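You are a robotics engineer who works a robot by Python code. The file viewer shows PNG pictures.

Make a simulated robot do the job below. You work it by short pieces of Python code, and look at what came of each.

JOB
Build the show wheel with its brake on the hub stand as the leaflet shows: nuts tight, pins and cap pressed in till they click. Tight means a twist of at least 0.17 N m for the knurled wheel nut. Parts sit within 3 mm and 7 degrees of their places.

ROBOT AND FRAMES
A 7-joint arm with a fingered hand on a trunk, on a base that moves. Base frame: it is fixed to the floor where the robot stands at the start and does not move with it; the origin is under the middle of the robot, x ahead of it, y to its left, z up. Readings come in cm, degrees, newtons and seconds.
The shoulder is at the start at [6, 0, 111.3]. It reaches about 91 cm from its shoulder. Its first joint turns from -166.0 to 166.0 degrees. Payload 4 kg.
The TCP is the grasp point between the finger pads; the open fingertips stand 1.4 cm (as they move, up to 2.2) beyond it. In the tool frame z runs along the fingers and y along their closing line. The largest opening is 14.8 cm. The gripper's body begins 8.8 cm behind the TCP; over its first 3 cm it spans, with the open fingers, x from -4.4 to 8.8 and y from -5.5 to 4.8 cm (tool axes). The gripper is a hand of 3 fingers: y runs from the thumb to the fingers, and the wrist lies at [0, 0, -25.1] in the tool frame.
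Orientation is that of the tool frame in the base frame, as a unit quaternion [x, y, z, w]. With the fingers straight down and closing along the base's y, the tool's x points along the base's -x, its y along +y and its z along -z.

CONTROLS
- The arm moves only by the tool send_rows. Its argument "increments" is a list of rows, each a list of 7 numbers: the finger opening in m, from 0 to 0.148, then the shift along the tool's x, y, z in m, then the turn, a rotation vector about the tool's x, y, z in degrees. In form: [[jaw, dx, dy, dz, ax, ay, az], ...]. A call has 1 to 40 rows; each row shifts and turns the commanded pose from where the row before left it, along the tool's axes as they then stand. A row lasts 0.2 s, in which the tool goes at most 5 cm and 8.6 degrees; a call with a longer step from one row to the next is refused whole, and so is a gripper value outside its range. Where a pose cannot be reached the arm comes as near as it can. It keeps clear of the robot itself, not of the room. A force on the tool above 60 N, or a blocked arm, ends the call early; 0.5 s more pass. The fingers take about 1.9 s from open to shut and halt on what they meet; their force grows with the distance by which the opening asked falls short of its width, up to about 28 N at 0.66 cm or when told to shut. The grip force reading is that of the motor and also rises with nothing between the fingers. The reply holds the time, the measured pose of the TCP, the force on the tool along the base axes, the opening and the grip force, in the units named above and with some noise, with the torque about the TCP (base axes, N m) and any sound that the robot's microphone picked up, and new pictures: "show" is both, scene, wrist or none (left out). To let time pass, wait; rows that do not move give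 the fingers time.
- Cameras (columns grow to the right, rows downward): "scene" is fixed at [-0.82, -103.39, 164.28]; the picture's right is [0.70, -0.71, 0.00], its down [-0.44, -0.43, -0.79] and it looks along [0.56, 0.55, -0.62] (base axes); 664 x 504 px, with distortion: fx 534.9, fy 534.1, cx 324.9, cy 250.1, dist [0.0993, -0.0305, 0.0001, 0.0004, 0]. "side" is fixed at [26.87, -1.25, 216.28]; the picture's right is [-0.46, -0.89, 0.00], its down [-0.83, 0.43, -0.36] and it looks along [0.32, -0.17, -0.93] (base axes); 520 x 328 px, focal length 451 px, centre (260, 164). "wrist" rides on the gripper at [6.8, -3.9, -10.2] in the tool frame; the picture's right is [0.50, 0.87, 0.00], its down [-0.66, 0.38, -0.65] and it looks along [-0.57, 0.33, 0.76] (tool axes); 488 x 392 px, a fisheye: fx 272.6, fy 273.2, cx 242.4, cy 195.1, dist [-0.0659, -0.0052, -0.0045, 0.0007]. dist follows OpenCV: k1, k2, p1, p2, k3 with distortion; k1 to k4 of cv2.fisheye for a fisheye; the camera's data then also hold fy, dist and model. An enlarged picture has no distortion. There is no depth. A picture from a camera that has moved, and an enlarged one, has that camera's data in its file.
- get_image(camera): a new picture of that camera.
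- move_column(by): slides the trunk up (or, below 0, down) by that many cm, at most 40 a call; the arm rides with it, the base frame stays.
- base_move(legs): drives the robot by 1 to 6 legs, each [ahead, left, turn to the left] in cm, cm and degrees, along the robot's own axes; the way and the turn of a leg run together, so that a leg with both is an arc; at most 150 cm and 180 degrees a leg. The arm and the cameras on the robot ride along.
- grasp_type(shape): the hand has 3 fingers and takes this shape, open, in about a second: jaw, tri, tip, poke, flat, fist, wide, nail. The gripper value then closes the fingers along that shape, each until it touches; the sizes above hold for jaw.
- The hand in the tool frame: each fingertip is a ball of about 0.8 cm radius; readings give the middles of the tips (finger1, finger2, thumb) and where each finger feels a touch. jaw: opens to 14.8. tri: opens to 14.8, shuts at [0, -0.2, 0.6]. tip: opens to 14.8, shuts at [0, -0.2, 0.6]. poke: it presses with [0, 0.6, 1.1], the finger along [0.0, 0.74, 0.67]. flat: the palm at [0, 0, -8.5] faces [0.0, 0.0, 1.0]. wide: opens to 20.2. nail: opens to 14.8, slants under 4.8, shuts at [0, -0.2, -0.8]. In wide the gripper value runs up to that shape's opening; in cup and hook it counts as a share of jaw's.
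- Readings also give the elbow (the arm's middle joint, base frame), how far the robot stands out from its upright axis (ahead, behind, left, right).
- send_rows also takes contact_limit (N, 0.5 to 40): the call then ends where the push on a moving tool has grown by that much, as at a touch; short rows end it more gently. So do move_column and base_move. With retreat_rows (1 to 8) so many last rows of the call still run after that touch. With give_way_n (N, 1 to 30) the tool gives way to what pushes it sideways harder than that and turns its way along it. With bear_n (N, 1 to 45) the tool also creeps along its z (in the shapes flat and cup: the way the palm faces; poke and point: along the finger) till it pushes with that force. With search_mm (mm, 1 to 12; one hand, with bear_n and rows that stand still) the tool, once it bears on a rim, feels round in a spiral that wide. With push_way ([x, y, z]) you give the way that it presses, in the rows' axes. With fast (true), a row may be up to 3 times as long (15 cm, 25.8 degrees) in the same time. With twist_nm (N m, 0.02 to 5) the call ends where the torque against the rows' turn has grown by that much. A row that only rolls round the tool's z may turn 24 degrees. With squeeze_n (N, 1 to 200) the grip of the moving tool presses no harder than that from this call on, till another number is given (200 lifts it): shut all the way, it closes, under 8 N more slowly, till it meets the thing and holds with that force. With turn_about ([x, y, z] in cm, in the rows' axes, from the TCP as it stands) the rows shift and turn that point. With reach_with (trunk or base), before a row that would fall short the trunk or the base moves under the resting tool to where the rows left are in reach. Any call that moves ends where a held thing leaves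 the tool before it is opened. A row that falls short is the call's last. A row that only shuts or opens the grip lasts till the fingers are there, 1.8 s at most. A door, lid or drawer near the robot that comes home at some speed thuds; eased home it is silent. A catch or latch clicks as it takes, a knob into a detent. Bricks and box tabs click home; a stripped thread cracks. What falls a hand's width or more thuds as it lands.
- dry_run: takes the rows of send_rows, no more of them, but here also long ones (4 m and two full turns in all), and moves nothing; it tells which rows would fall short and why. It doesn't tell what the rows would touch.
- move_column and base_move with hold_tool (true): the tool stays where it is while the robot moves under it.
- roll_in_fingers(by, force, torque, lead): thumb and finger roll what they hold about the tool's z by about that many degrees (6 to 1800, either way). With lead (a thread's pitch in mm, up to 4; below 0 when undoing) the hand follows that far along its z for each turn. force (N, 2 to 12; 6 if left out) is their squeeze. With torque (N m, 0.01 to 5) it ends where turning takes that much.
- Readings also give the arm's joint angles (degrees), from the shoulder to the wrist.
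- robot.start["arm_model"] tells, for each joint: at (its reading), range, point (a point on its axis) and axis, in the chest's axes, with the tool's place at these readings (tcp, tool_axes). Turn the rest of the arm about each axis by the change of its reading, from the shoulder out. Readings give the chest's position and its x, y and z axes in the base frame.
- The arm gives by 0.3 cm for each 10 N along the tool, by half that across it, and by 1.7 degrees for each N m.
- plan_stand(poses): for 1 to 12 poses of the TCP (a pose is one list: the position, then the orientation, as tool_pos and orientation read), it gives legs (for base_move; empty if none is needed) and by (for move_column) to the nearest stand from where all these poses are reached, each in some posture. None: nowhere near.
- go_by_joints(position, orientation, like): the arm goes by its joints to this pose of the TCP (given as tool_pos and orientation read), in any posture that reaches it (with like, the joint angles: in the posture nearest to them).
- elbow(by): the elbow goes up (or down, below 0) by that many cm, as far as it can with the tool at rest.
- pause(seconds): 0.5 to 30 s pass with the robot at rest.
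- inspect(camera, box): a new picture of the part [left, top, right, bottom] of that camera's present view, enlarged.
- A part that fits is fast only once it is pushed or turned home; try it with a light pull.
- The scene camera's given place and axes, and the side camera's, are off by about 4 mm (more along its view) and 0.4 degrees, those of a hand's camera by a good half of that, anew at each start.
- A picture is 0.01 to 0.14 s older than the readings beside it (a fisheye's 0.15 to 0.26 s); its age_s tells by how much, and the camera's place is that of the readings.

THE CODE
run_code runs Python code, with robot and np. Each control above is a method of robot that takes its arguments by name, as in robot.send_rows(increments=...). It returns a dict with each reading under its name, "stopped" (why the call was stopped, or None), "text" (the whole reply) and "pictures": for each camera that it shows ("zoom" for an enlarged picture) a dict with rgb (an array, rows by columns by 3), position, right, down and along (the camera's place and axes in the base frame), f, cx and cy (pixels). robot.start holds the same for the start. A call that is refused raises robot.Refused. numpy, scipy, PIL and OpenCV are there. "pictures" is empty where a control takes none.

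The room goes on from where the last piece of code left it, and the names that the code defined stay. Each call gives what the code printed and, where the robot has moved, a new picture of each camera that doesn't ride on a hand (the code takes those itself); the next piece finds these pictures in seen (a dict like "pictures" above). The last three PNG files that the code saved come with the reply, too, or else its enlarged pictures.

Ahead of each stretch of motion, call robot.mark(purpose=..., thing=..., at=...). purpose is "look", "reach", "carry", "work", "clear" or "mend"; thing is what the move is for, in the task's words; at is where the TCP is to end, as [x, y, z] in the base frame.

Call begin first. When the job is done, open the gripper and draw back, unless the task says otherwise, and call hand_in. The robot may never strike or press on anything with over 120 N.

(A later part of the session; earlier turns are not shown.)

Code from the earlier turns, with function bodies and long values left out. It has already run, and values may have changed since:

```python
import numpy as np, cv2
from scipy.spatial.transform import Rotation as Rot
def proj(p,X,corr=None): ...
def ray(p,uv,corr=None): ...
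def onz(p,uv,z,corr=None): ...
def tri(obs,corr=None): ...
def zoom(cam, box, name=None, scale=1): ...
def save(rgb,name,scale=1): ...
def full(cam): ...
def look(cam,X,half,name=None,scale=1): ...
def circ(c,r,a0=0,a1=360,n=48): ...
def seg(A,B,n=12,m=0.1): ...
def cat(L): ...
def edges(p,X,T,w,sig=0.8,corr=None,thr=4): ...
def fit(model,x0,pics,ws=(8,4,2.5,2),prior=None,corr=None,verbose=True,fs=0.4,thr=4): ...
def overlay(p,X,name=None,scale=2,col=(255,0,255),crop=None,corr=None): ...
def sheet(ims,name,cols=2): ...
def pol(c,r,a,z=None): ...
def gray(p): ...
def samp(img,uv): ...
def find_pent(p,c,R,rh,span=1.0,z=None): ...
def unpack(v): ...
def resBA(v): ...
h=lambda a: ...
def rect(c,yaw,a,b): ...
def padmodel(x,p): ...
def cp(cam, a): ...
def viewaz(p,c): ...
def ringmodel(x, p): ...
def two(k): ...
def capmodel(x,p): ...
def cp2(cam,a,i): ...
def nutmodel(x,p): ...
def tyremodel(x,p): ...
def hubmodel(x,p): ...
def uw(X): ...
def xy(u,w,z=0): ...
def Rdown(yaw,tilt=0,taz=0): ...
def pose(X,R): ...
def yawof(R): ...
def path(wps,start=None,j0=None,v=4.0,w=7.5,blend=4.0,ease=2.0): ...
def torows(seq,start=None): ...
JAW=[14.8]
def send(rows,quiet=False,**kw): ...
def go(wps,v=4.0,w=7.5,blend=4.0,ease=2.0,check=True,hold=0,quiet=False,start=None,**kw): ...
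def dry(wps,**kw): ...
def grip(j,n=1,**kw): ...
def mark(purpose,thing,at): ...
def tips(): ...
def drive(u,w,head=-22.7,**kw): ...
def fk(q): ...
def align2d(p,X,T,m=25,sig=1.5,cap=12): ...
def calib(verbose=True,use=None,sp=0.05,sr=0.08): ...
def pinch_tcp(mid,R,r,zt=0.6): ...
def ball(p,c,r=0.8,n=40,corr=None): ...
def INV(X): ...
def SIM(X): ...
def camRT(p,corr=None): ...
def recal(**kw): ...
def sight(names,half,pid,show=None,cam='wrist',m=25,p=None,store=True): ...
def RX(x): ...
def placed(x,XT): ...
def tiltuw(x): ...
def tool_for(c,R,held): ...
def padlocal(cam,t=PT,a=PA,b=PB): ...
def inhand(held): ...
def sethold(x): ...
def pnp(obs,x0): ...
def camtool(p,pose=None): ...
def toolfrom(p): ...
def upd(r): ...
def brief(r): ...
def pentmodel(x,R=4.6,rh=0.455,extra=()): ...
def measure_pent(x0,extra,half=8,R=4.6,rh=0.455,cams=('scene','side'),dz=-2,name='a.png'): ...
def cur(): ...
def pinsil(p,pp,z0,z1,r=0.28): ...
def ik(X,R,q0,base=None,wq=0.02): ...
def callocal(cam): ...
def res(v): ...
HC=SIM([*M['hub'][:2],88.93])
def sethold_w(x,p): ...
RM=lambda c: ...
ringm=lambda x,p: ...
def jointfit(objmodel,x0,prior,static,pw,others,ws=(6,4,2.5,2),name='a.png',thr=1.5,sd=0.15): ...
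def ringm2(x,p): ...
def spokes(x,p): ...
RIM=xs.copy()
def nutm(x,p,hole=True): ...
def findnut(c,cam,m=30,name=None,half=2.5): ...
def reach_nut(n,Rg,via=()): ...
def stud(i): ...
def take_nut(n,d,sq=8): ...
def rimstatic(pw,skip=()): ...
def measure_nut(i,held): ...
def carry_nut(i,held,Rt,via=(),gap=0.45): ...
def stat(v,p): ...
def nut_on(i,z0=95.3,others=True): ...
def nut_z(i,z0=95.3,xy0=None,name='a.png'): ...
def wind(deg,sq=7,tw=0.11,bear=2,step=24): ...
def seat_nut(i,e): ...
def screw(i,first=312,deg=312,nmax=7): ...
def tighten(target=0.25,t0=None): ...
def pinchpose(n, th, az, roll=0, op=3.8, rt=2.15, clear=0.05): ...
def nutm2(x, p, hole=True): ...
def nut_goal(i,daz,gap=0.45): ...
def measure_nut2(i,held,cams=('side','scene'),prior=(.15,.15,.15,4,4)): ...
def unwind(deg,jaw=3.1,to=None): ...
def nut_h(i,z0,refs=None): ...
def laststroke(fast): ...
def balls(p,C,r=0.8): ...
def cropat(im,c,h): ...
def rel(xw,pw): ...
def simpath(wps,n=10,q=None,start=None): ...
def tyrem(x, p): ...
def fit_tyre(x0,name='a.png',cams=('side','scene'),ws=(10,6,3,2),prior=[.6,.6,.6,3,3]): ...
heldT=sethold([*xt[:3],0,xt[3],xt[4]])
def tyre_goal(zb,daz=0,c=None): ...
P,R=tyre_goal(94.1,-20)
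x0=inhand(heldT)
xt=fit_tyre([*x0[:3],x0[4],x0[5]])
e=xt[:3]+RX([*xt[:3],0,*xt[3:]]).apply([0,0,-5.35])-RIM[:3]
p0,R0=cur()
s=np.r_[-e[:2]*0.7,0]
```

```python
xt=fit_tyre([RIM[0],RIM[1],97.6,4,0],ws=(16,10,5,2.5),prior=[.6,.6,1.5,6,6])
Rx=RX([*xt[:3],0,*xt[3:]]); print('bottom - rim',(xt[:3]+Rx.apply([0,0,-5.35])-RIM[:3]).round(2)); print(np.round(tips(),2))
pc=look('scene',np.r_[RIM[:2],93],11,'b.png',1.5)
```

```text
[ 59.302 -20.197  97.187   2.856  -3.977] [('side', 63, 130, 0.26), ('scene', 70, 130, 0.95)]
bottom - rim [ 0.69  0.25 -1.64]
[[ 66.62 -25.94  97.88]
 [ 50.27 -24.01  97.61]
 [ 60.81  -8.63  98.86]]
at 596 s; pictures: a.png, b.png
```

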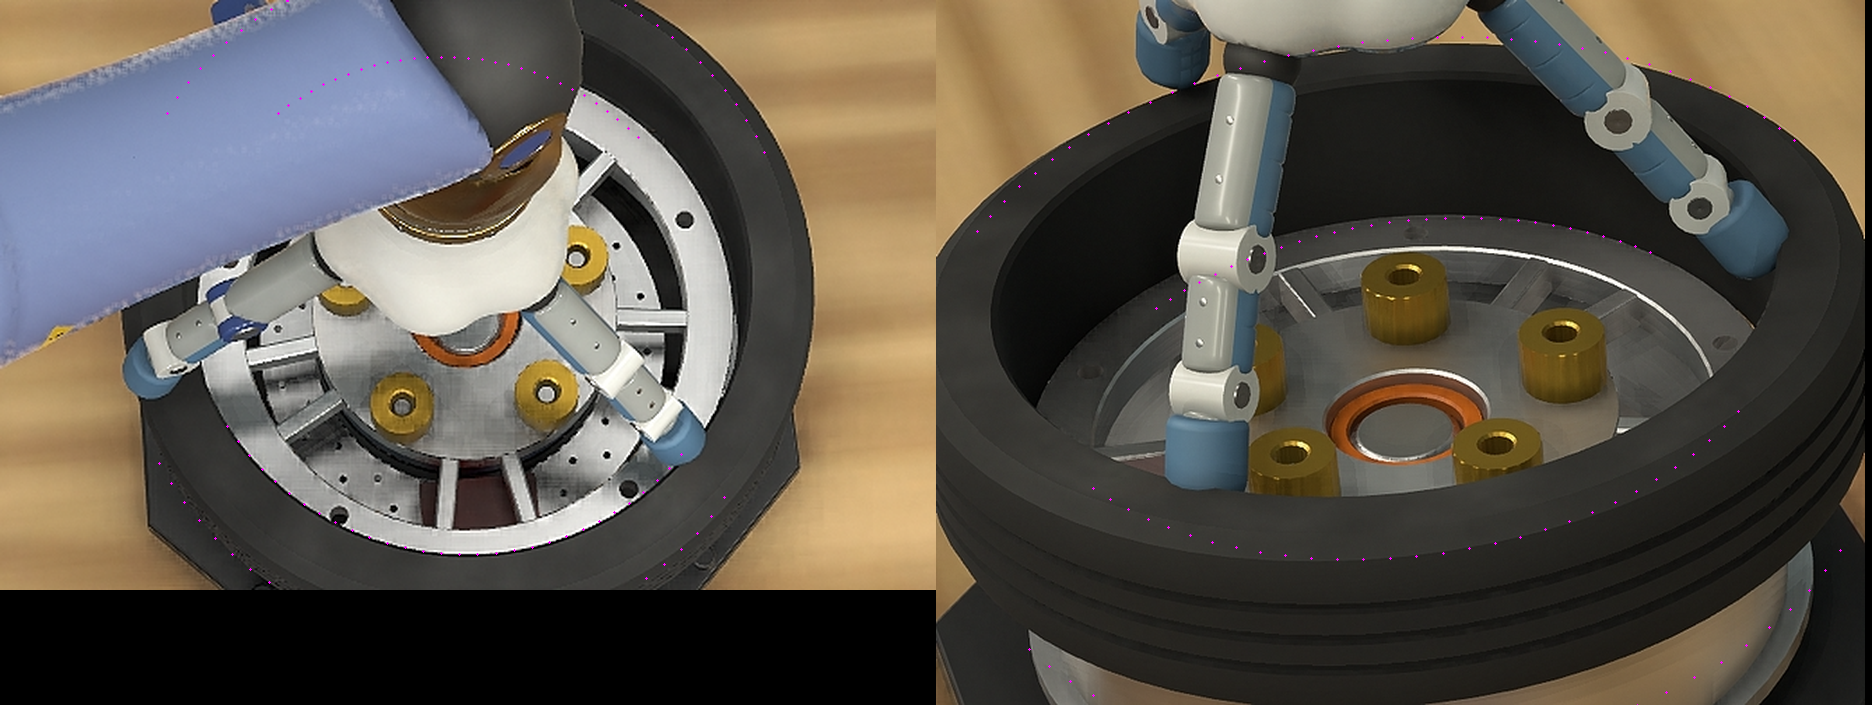

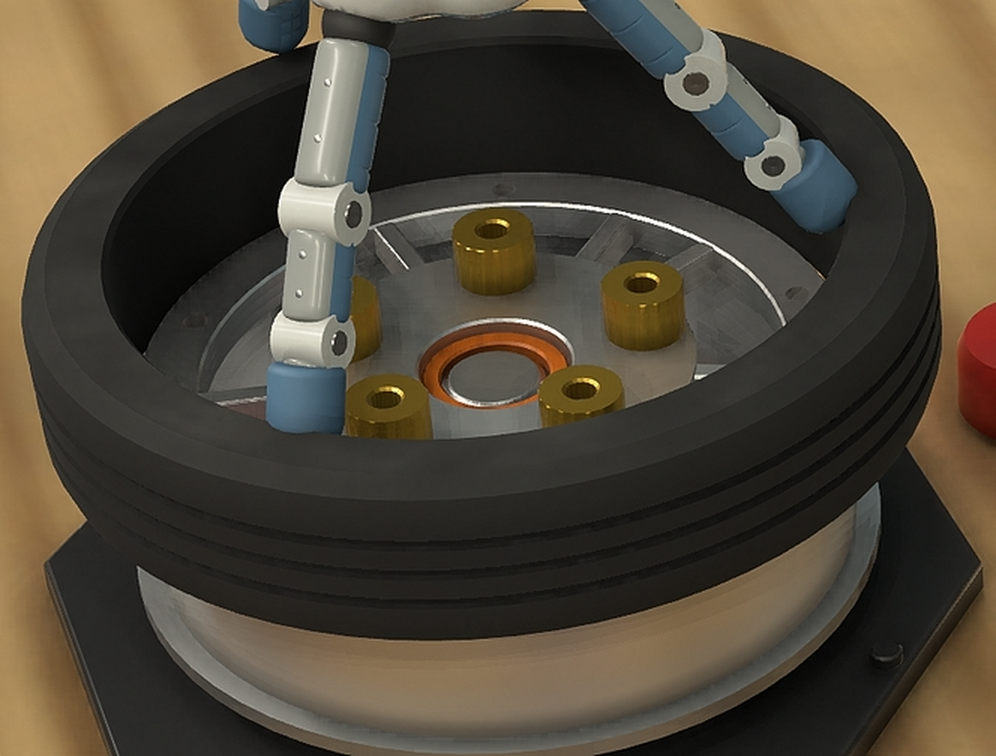

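```python
xt=fit_tyre([RIM[0]-0.1,RIM[1]+0.2,97.8,-4,-1],ws=(14,8,5,2.5),prior=[.4,.4,1,4,4])
Rx=RX([*xt[:3],0,*xt[3:]]); cb=xt[:3]+Rx.apply([0,0,-5.35]); print('bottom - rim',(cb-RIM[:3]).round(2))
for a in range(0,360,45):
    q_=cb+Rx.apply(pol([0,0,0],10.29,a)); print(a,'r',np.hypot(*(q_[:2]-RIM[:2])).round(2),'z',(q_[2]-RIM[2]).round(2))
```

```text
[ 59.032 -20.183  97.927  -3.142   0.934] [('side', 61, 130, 0.69), ('scene', 80, 130, 0.86)]
bottom - rim [-0.04 -0.29 -0.91]
0 r 10.25 z -1.08
45 r 10.04 z -1.43
90 r 9.98 z -1.47
135 r 10.11 z -1.19
180 r 10.34 z -0.74
225 r 10.52 z -0.39
270 r 10.57 z -0.35
315 r 10.47 z -0.63
at 596 s; pictures: a.png
```

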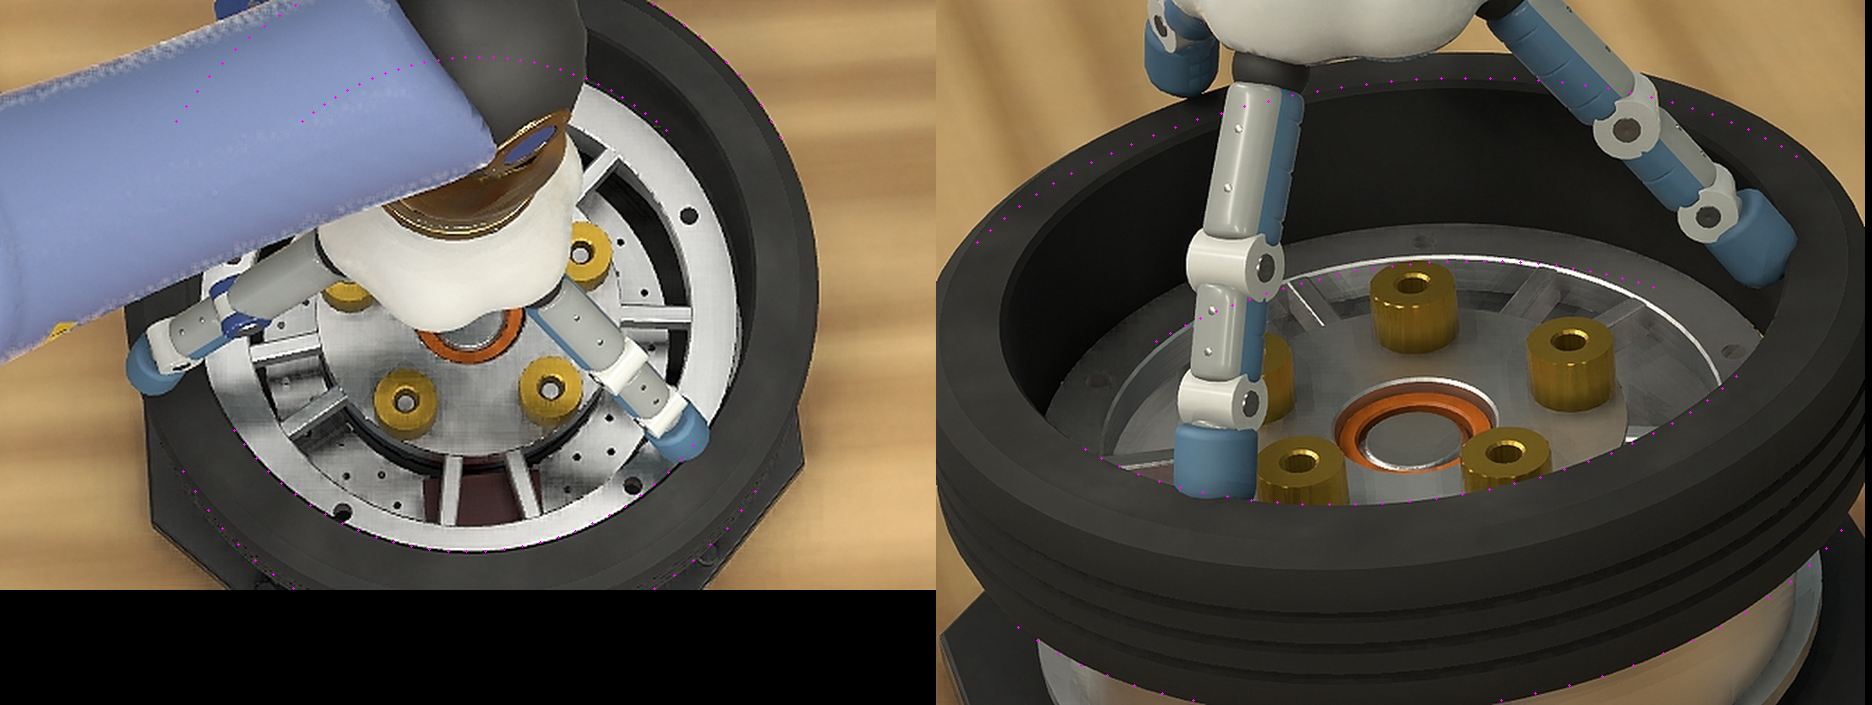

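```python
def tyrem(x,p):
    a=viewaz(p,x); H=5.35
    L=[circ([0,0,-0.1],10.36,a-55,a+55,n=30),circ([0,0,-0.4],12.64,a+105,a+255,n=50),circ([0,0,-H+0.45],12.62,a-70,a+70,n=40)]
    return placed([x[0],x[1],x[2],0,*(x[3:5] if len(x)>3 else (0,0))],cat(L))
xt=fit_tyre([RIM[0],RIM[1]-0.1,98.4,0,0],ws=(14,8,5,2.5),prior=[.4,.4,1,4,4])
Rx=RX([*xt[:3],0,*xt[3:]]); cb=xt[:3]+Rx.apply([0,0,-5.35]); print('bottom - rim',(cb-RIM[:3]).round(2))
for a in range(0,360,45):
    q_=cb+Rx.apply(pol([0,0,0],10.29,a)); print(a,'r',np.hypot(*(q_[:2]-RIM[:2])).round(2),'z',(q_[2]-RIM[2]).round(2))
```

```text
[ 59.014 -20.158  98.273  -1.68   -0.418] [('side', 69, 120, 0.45), ('scene', 98, 120, 0.47)]
bottom - rim [ 0.07 -0.13 -0.57]
0 r 10.36 z -0.5
45 r 10.24 z -0.73
90 r 10.15 z -0.87
135 r 10.15 z -0.84
180 r 10.23 z -0.65
225 r 10.34 z -0.41
270 r 10.42 z -0.27
315 r 10.43 z -0.3
at 596 s; pictures: a.png
```

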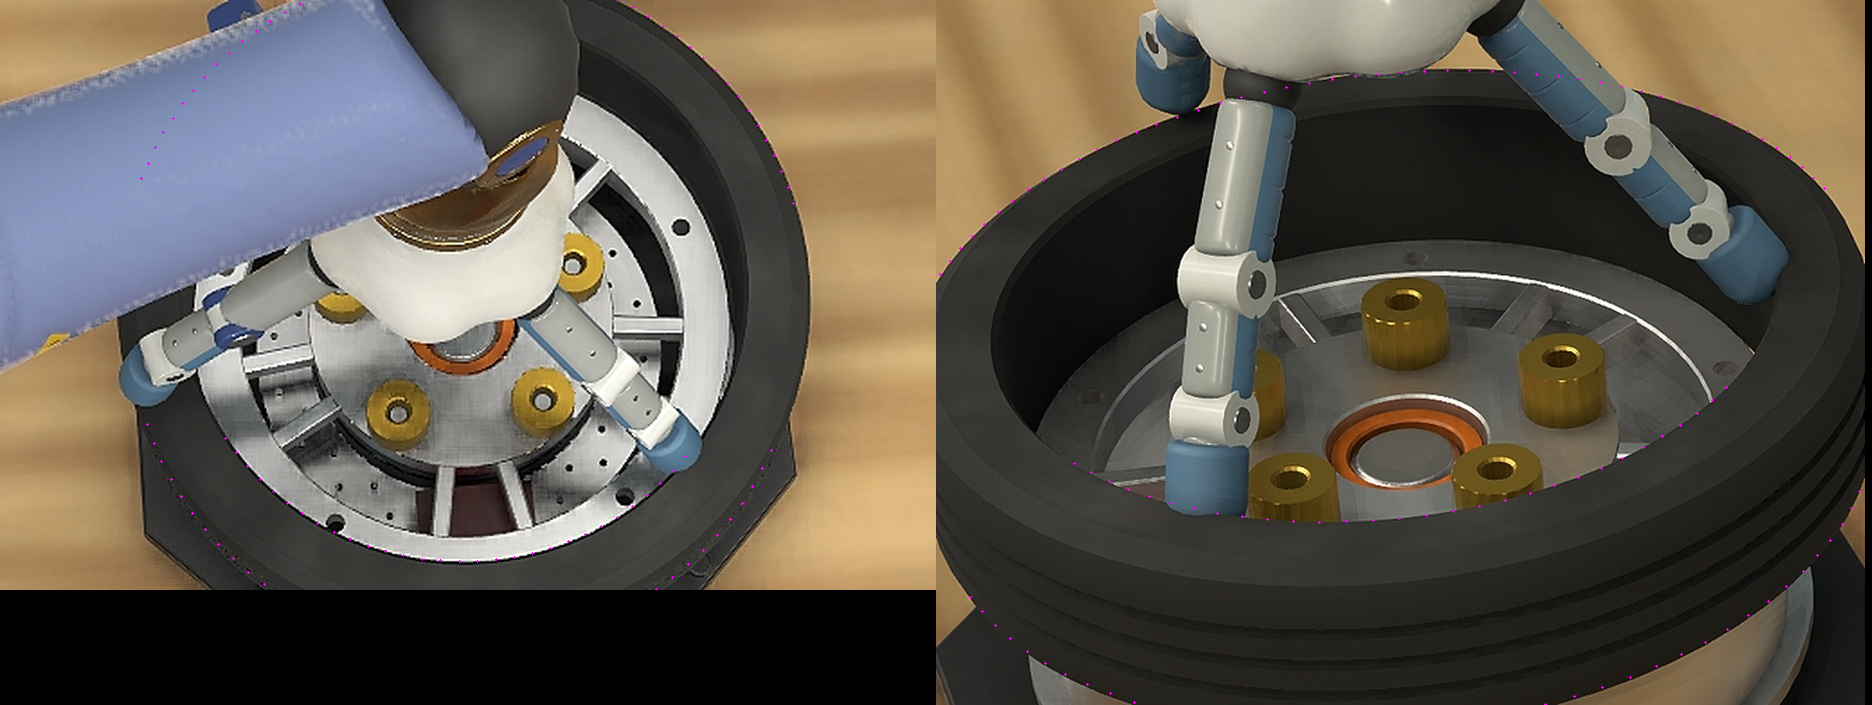

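```python
mark('carry','tyre',cur()[0]+[0,0,-2.8])
R0=cur()[1]; dn=R0.inv().apply([0,0,-1])
r=send([[0.202,*(dn*0.003),0,0,0]]*4+[[0.202,0,0,0,0,0,0]]*2,contact_limit=25)
xt=fit_tyre([RIM[0],RIM[1],xt[2]-1.15,-1,0],ws=(12,8,5,2.5),prior=[.3,.3,1,3,3])
```

```text
t: 597.6; tool_pos: [58.89, -19.7, 96.74]; wrist_force: [4.9, 4.6, -0.1]; mean force: [5.99, 5.76, 1.71]; wrist_torque: [0.43, -0.57, 0.04]; gripper_width: 18.8; finger_force: 0.0; fingertips: [[8.16, 5.22, -0.11], [-8.35, 5.49, -0.4], [-0.01, -10.92, -1.42]]; touch: [[9.02, 5.56, 0.24], [-8.89, 6.14, -0.03], [-0.06, -10.89, -0.74]]; joint angles: [28.3, 35.3, -26.5, 92.8, 20.7, 55.6, 13.4]; joints allow a turn about the tool's z of: [180.0, -240.0]; TCP: [58.75, -19.74, 96.74]; yaw: -188.33; z_axis: [0.0335, -0.0115, -0.9994]
[ 58.598 -19.912  96.979  -0.611  -0.555] [('side', 61, 120, 0.66), ('scene', 53, 120, 0.89)]
at 598 s; pictures: scene, side, a.png
```

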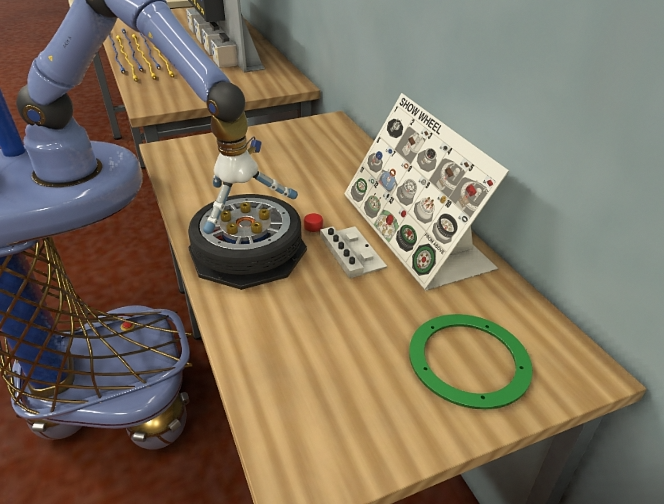

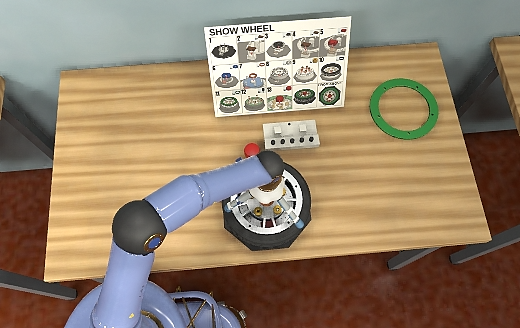

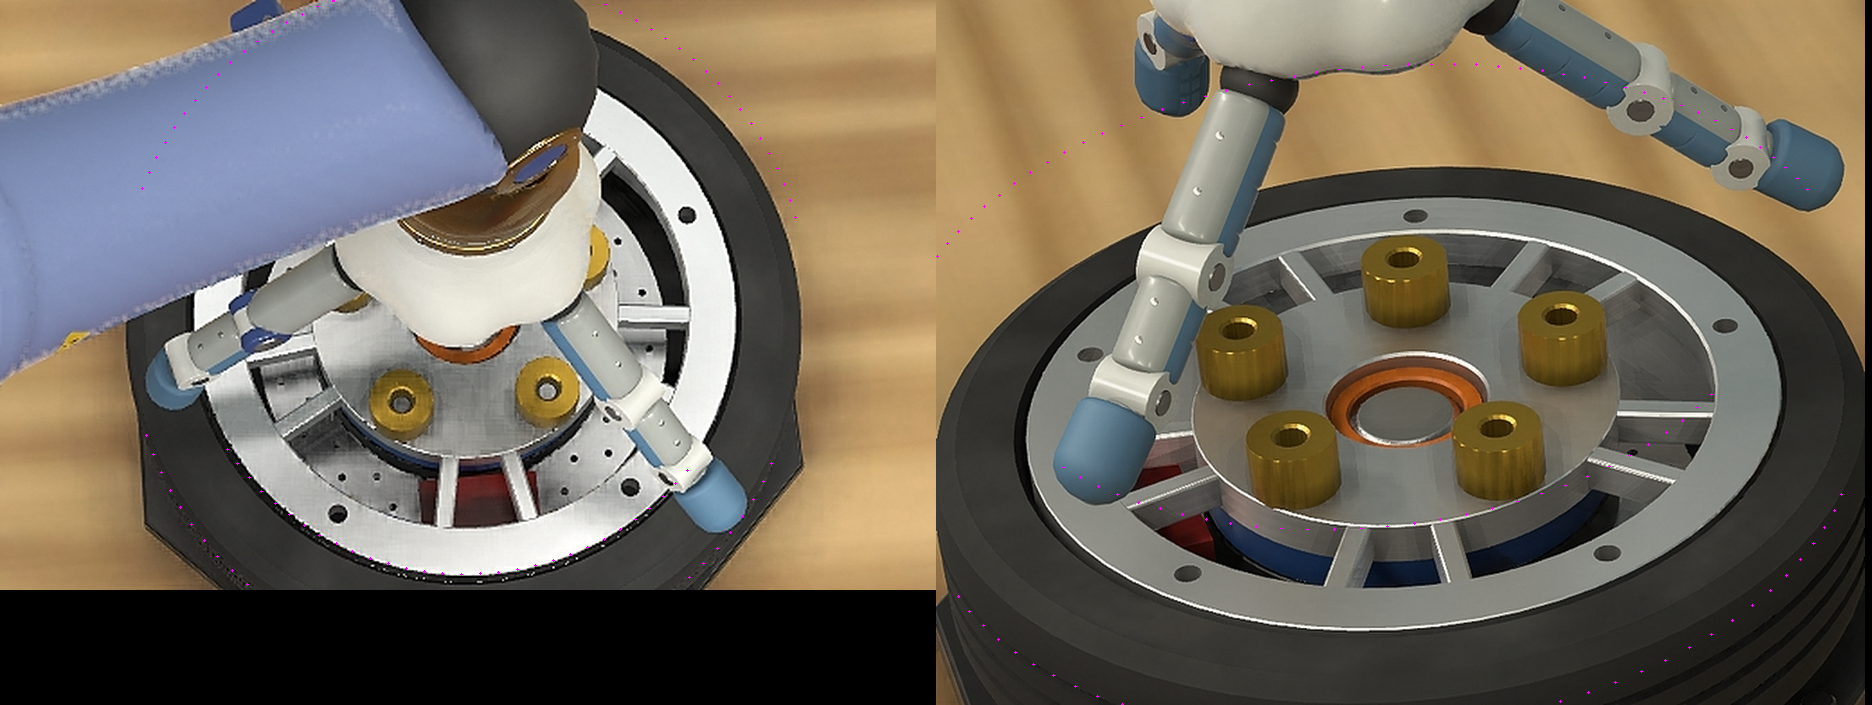

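```python
def tyrem(x,p):
    a=viewaz(p,x); H=5.35
    L=[circ([0,0,-0.4],12.64,a+105,a+255,n=50),circ([0,0,-H+0.45],12.62,a-70,a+70,n=40)]
    return placed([x[0],x[1],x[2],0,*(x[3:5] if len(x)>3 else (0,0))],cat(L))
P=[look('side',np.r_[RIM[:2],91],13),look('scene',np.r_[RIM[:2],90],12.5)]
xt=fit(tyrem,[RIM[0],RIM[1],93.4,0,0],P,ws=(8,5,2.5),prior=[.3,.3,1,3,3],thr=2)
sheet([overlay(p,tyrem(xt,p)[0],scale=1.8 if p['cam']=='side' else 1.4) for p in P],'a.png',2)
for i in range(5): nut_z(i,95.1,name=None)
pl=zoom('scene',[340,85,520,295],'b.png',1.5)
```

```text
[ 58.967 -20.116  93.351   0.157  -0.066] [('side', 63, 90, 0.82), ('scene', 90, 90, 0.11)]
nut top [ 63.204 -21.902  95.115] gap 0.039
nut top [ 61.952 -16.627  95.1  ] gap 0.024
nut top [ 56.618 -16.187  95.06 ] gap -0.016
nut top [ 54.482 -21.19   95.113] gap 0.037
nut top [ 58.588 -24.722  95.116] gap 0.04
at 598 s; pictures: a.png, b.png
```

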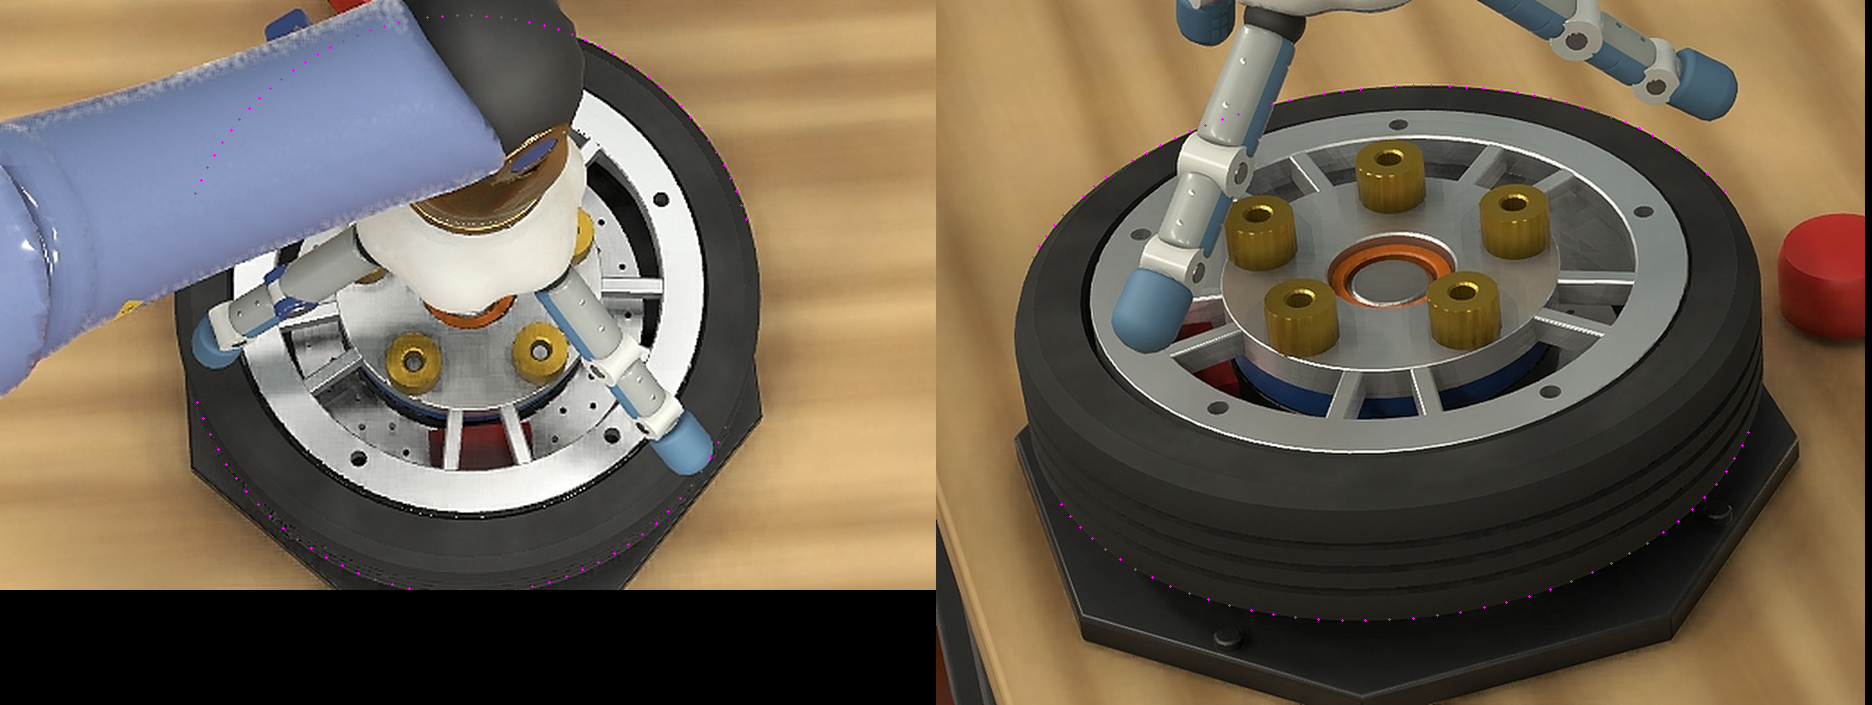

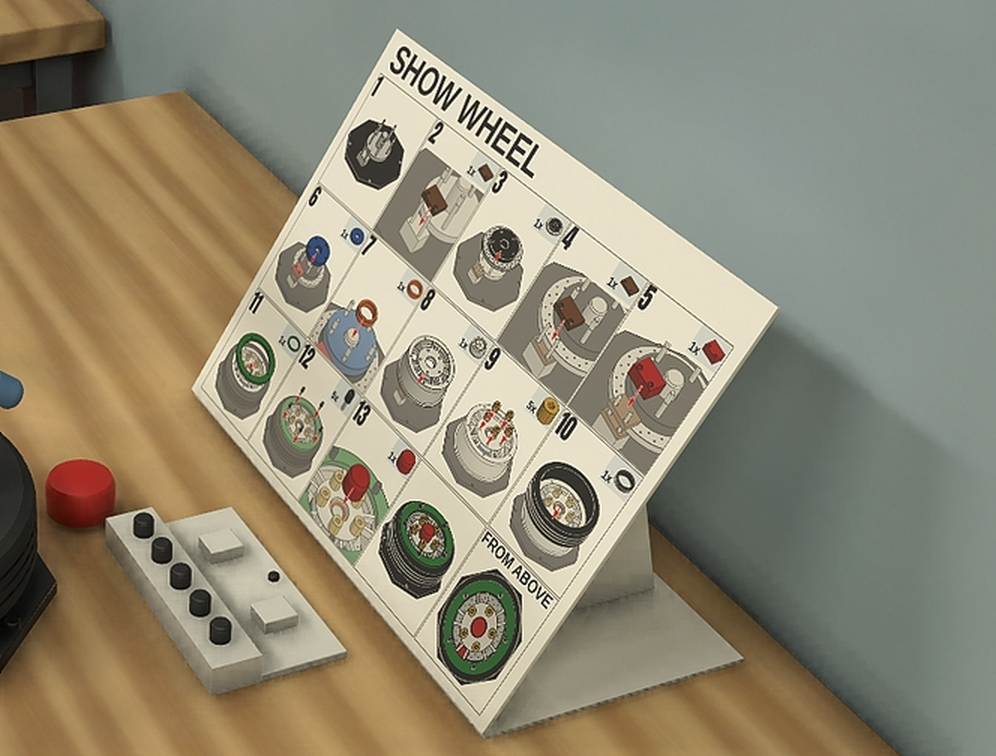

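```python
def greenm(x,p,dims=(8.32,11.1,9.2,0.365,0.7),holes=True):
    ri,ro,R5,rh,t=dims; a=viewaz(p,x)-x[3]
    L=[circ([0,0,0],ri,a-80,a+80,n=40),circ([0,0,0],ro,a+100,a+260,n=50),circ([0,0,-t],ro,a-60,a+60,n=25),circ([0,0,-t],ri,a+125,a+235,n=25)]
    if holes: L+=[circ(pol([0,0,0],R5,72*k),rh,n=14) for k in range(5)]
    return placed([x[0],x[1],x[2],x[3],*(x[4:6] if len(x)>4 else (0,0))],cat(L))
g0=xy(91.15,-43.95,85.84)
P=[look('side',g0,10.5),look('scene',g0,9.5)]
d=align2d(P[0],*greenm([*g0,10.35],P[0]),m=20)[0]; print(d)
xg=fit(lambda v,p:greenm(v,p),[*(g0+d*[1,1,0]),10.35],P,ws=(6,4,2.5,2),prior=[.3,.3,.1,2],thr=2); print(uw(xg))
v=fit(lambda v,p:greenm(v[:4],p,v[4:]),[*xg,8.32,11.1,9.2,0.365,0.7],P,ws=(3,2),prior=[.1,.1,.1,1,.1,.1,.1,.05,.1],thr=2); GD=tuple(v[4:])
sheet([overlay(p,greenm(v[:4],p,GD)[0],scale=1.8 if p['cam']=='side' else 1.4) for p in P],'a.png',2); xg=v[:4]
```

```text
[0.197 0.083 0.   ]
[ 67.29  -75.584  85.834  10.366] [('side', 201, 210, 0.15), ('scene', 201, 210, 0.24)]
[ 91.246 -43.761]
[ 67.292 -75.583  85.875  10.354   8.354  11.071   9.207   0.368   0.802] [('side', 201, 210, 0.12), ('scene', 201, 210, 0.17)]
at 598 s; pictures: a.png
```

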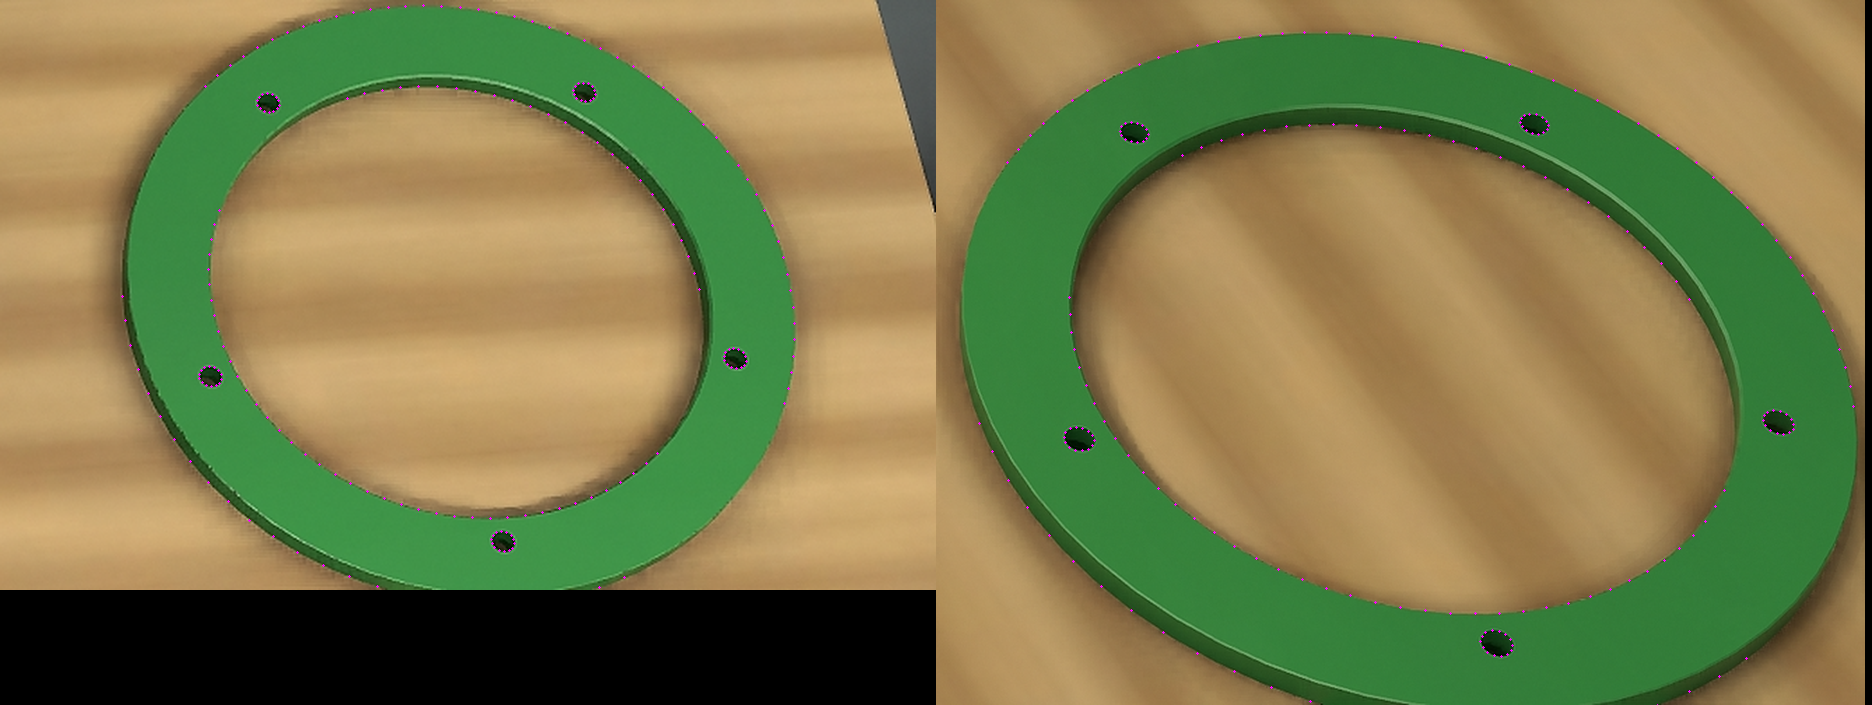

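```python
p0,R0=cur(); mark('clear','tyre',xy(70,27,102))
r=go([(p0+[0,0,4],R0,17),(xy(70,27,102),Rdown(-165),11.5)],v=3.5,blend=3,quiet=True); print(r['joint angles'],r['stopped'])
mark('reach','green ring',np.r_[xg[:2],86.5])
r=drive(21.1,-32)
def rimholes(x,p):
    L=[circ(pol([0,0,0],x[4],72*k),x[5],n=16) for k in range(5)]+[circ([0,0,0],2.2,n=30)]
    return placed([x[0],x[1],x[2],x[3],0,0],cat(L))
P=[look('side',RIM[:3],10),look('scene',RIM[:3],9)]
xr=fit(rimholes,[*RIM[:3],-22.6,9.2,0.345],P,ws=(4,3,2),prior=[.2,.2,.2,1,.1,.05],thr=2)
sheet([overlay(p,rimholes(xr,p)[0],scale=1.8 if p['cam']=='side' else 1.4) for p in P],'a.png',2)
```

```text
[0.8, 23.4, -20.8, 100.5, 8.2, 58.0, 28.2] None
t: 606.0; tool_pos: [46.65, -70.36, 101.66]; wrist_force: [0.9, 0.2, -0.3]; wrist_torque: [-0.03, 0.01, 0.0]; gripper_width: 11.24; finger_force: 0.0; fingertips: [[5.61, 3.29, 0.59], [-5.72, 3.27, 0.55], [0.03, -6.46, 0.54]]; joint angles: [0.8, 23.4, -20.8, 100.5, 8.2, 58.0, 28.2]; TCP: [46.69, -70.31, 101.72]; yaw: -165.32; z_axis: [-0.0184, -0.0101, -0.9998]
base u,w [ 21.33 -33.14] chest [6.78, -38.65, 111.46]
[ 59.031 -20.182  93.508 -22.536   9.208   0.346] [('side', 110, 110, 0.1), ('scene', 106, 110, 0.09)]
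at 606 s; pictures: scene, side, a.png
```

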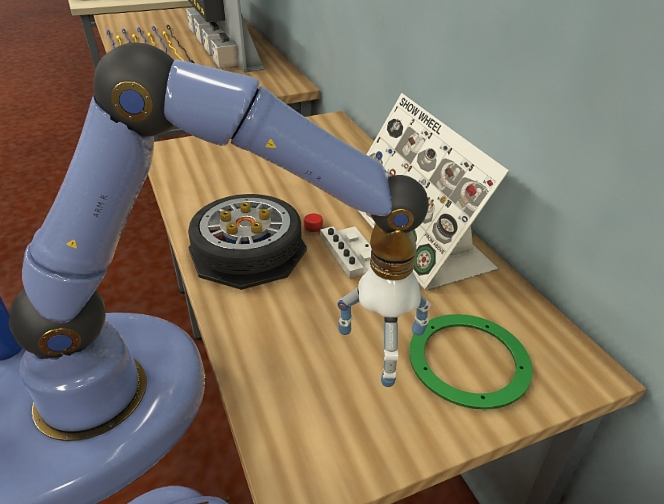

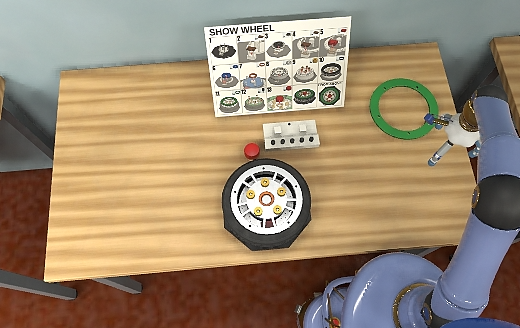

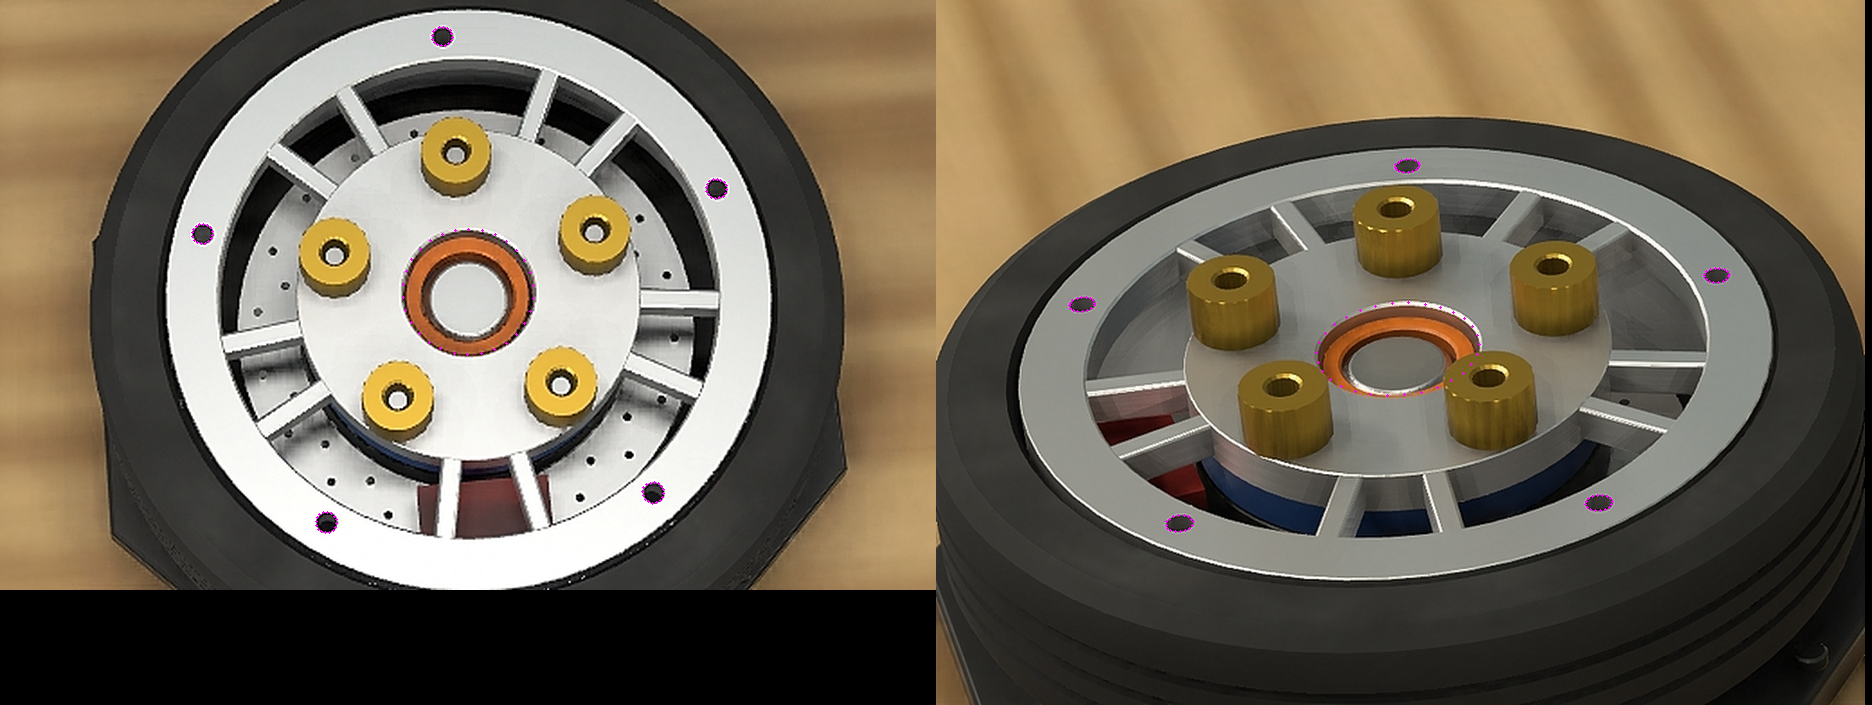

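```python
Rg=Rdown(-150); G=np.r_[xg[:2],86.5]
r=go([(G+[-1.5,0.5,7],Rg,11.5),(G+[0,0,1.2],Rg,11.5)],v=3.0,blend=3,hold=3)
pw=look('wrist',G+[0,0,-0.6],13)
xw=fit(lambda v,p:greenm(v,p,GD),xg,[pw],ws=(8,5,3,2),prior=[.3,.3,.3,1],thr=2); overlay(pw,greenm(xw,pw,GD)[0],'a.png',1.8)
print('ring - TCP',(xw[:3]-toolfrom(pw)[0]).round(2),'model',(xg[:3]-cur()[0]).round(2))
```

```text
t: 609.0; tool_pos: [67.26, -75.51, 87.7]; wrist_force: [-0.6, 0.1, 0.2]; mean force: [0.36, -0.46, -0.1]; wrist_torque: [-0.01, 0.01, 0.02]; gripper_width: 11.23; finger_force: 0.0; fingertips: [[5.61, 3.29, 0.59], [-5.72, 3.27, 0.55], [0.03, -6.46, 0.54]]; joint angles: [5.6, 70.7, -12.1, 37.9, 11.9, 72.1, 24.0]; joints allow a turn about the tool's z of: [160.0, -210.0]; TCP: [67.3, -75.47, 87.58]; yaw: -150.08; z_axis: [0.0004, -0.0028, -1.0]
[ 67.291 -75.48   85.839  10.267] [('wrist', 176, 210, 0.29)]
ring - TCP [-0.05 -0.05 -1.62] model [-0.01 -0.11 -1.71]
at 609 s; pictures: scene, side, a.png
```

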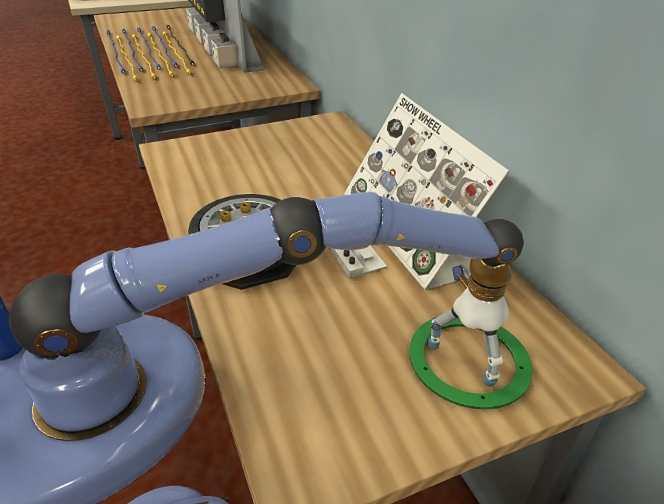

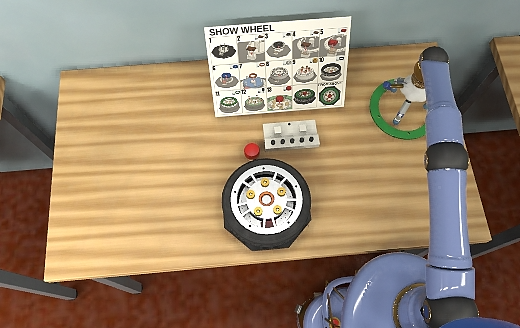

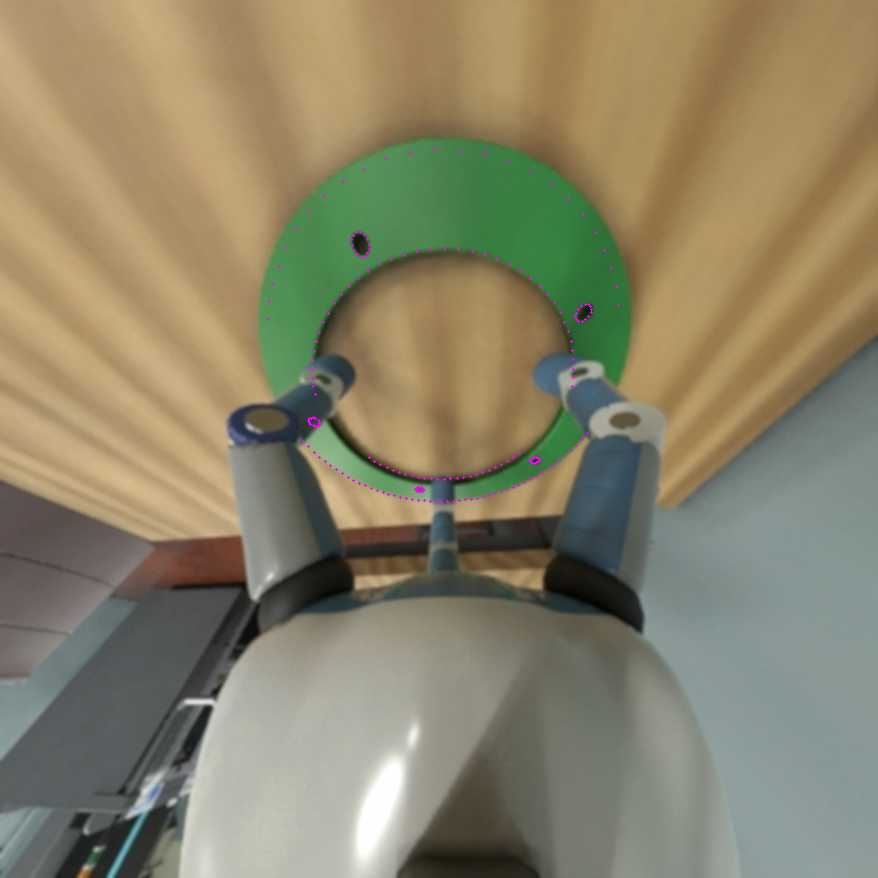

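```python
p0,R0=cur()
r=go([(p0+[-0.03,-0.07,-0.9],R0,12.3)],v=0.5,quiet=True)
r=send([[0.123,0,0,0,0,0,0]]*4,bear_n=2)
r=send([[0.139,0,0,0,0,0,0]]); JAW[0]=13.9
print([np.hypot(*t[:2]).round(2) for t in np.array(r['fingertips'])])
pc=look('scene',G,7,'b.png',1.5)
```

```text
t: 611.4; tool_pos: [67.28, -75.64, 86.34]; wrist_force: [0.0, 1.0, 0.5]; mean force: [-0.07, 0.17, 0.47]; wrist_torque: [0.02, -0.01, 0.0]; gripper_width: 12.09; finger_force: 0.1; fingertips: [[5.94, 3.52, 0.65], [-5.98, 3.37, 0.55], [0.04, -7.05, 0.62]]; touch: [[6.48, 3.5, 1.46], [-6.46, 3.48, 1.46], [-0.05, -7.0, 1.33]]; joint angles: [5.8, 71.8, -12.0, 37.7, 11.9, 71.1, 23.8]; joints allow a turn about the tool's z of: [160.0, -210.0]; TCP: [67.32, -75.65, 86.39]; yaw: -150.08; z_axis: [0.0011, -0.003, -1.0]
t: 612.5; tool_pos: [67.32, -75.59, 86.35]; wrist_force: [0.4, 1.1, 1.8]; mean force: [0.0, 0.48, 0.7]; wrist_torque: [-0.01, 0.05, 0.02]; gripper_width: 13.85; finger_force: 0.1; fingertips: [[6.56, 3.95, 0.59], [-6.43, 3.75, 0.71], [-0.07, -7.69, 0.64]]; touch: [[7.22, 4.21, 0.71], [-7.33, 3.79, 0.64], [-0.39, -8.29, 0.81]]; joint angles: [5.8, 71.8, -12.0, 37.6, 11.9, 71.3, 23.9]; joints allow a turn about the tool's z of: [160.0, -210.0]; TCP: [67.35, -75.61, 86.4]; yaw: -150.07; z_axis: [-0.0003, -0.0031, -1.0]
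[np.float64(7.66), np.float64(7.44), np.float64(7.69)]
at 612 s; pictures: scene, side, b.png
```

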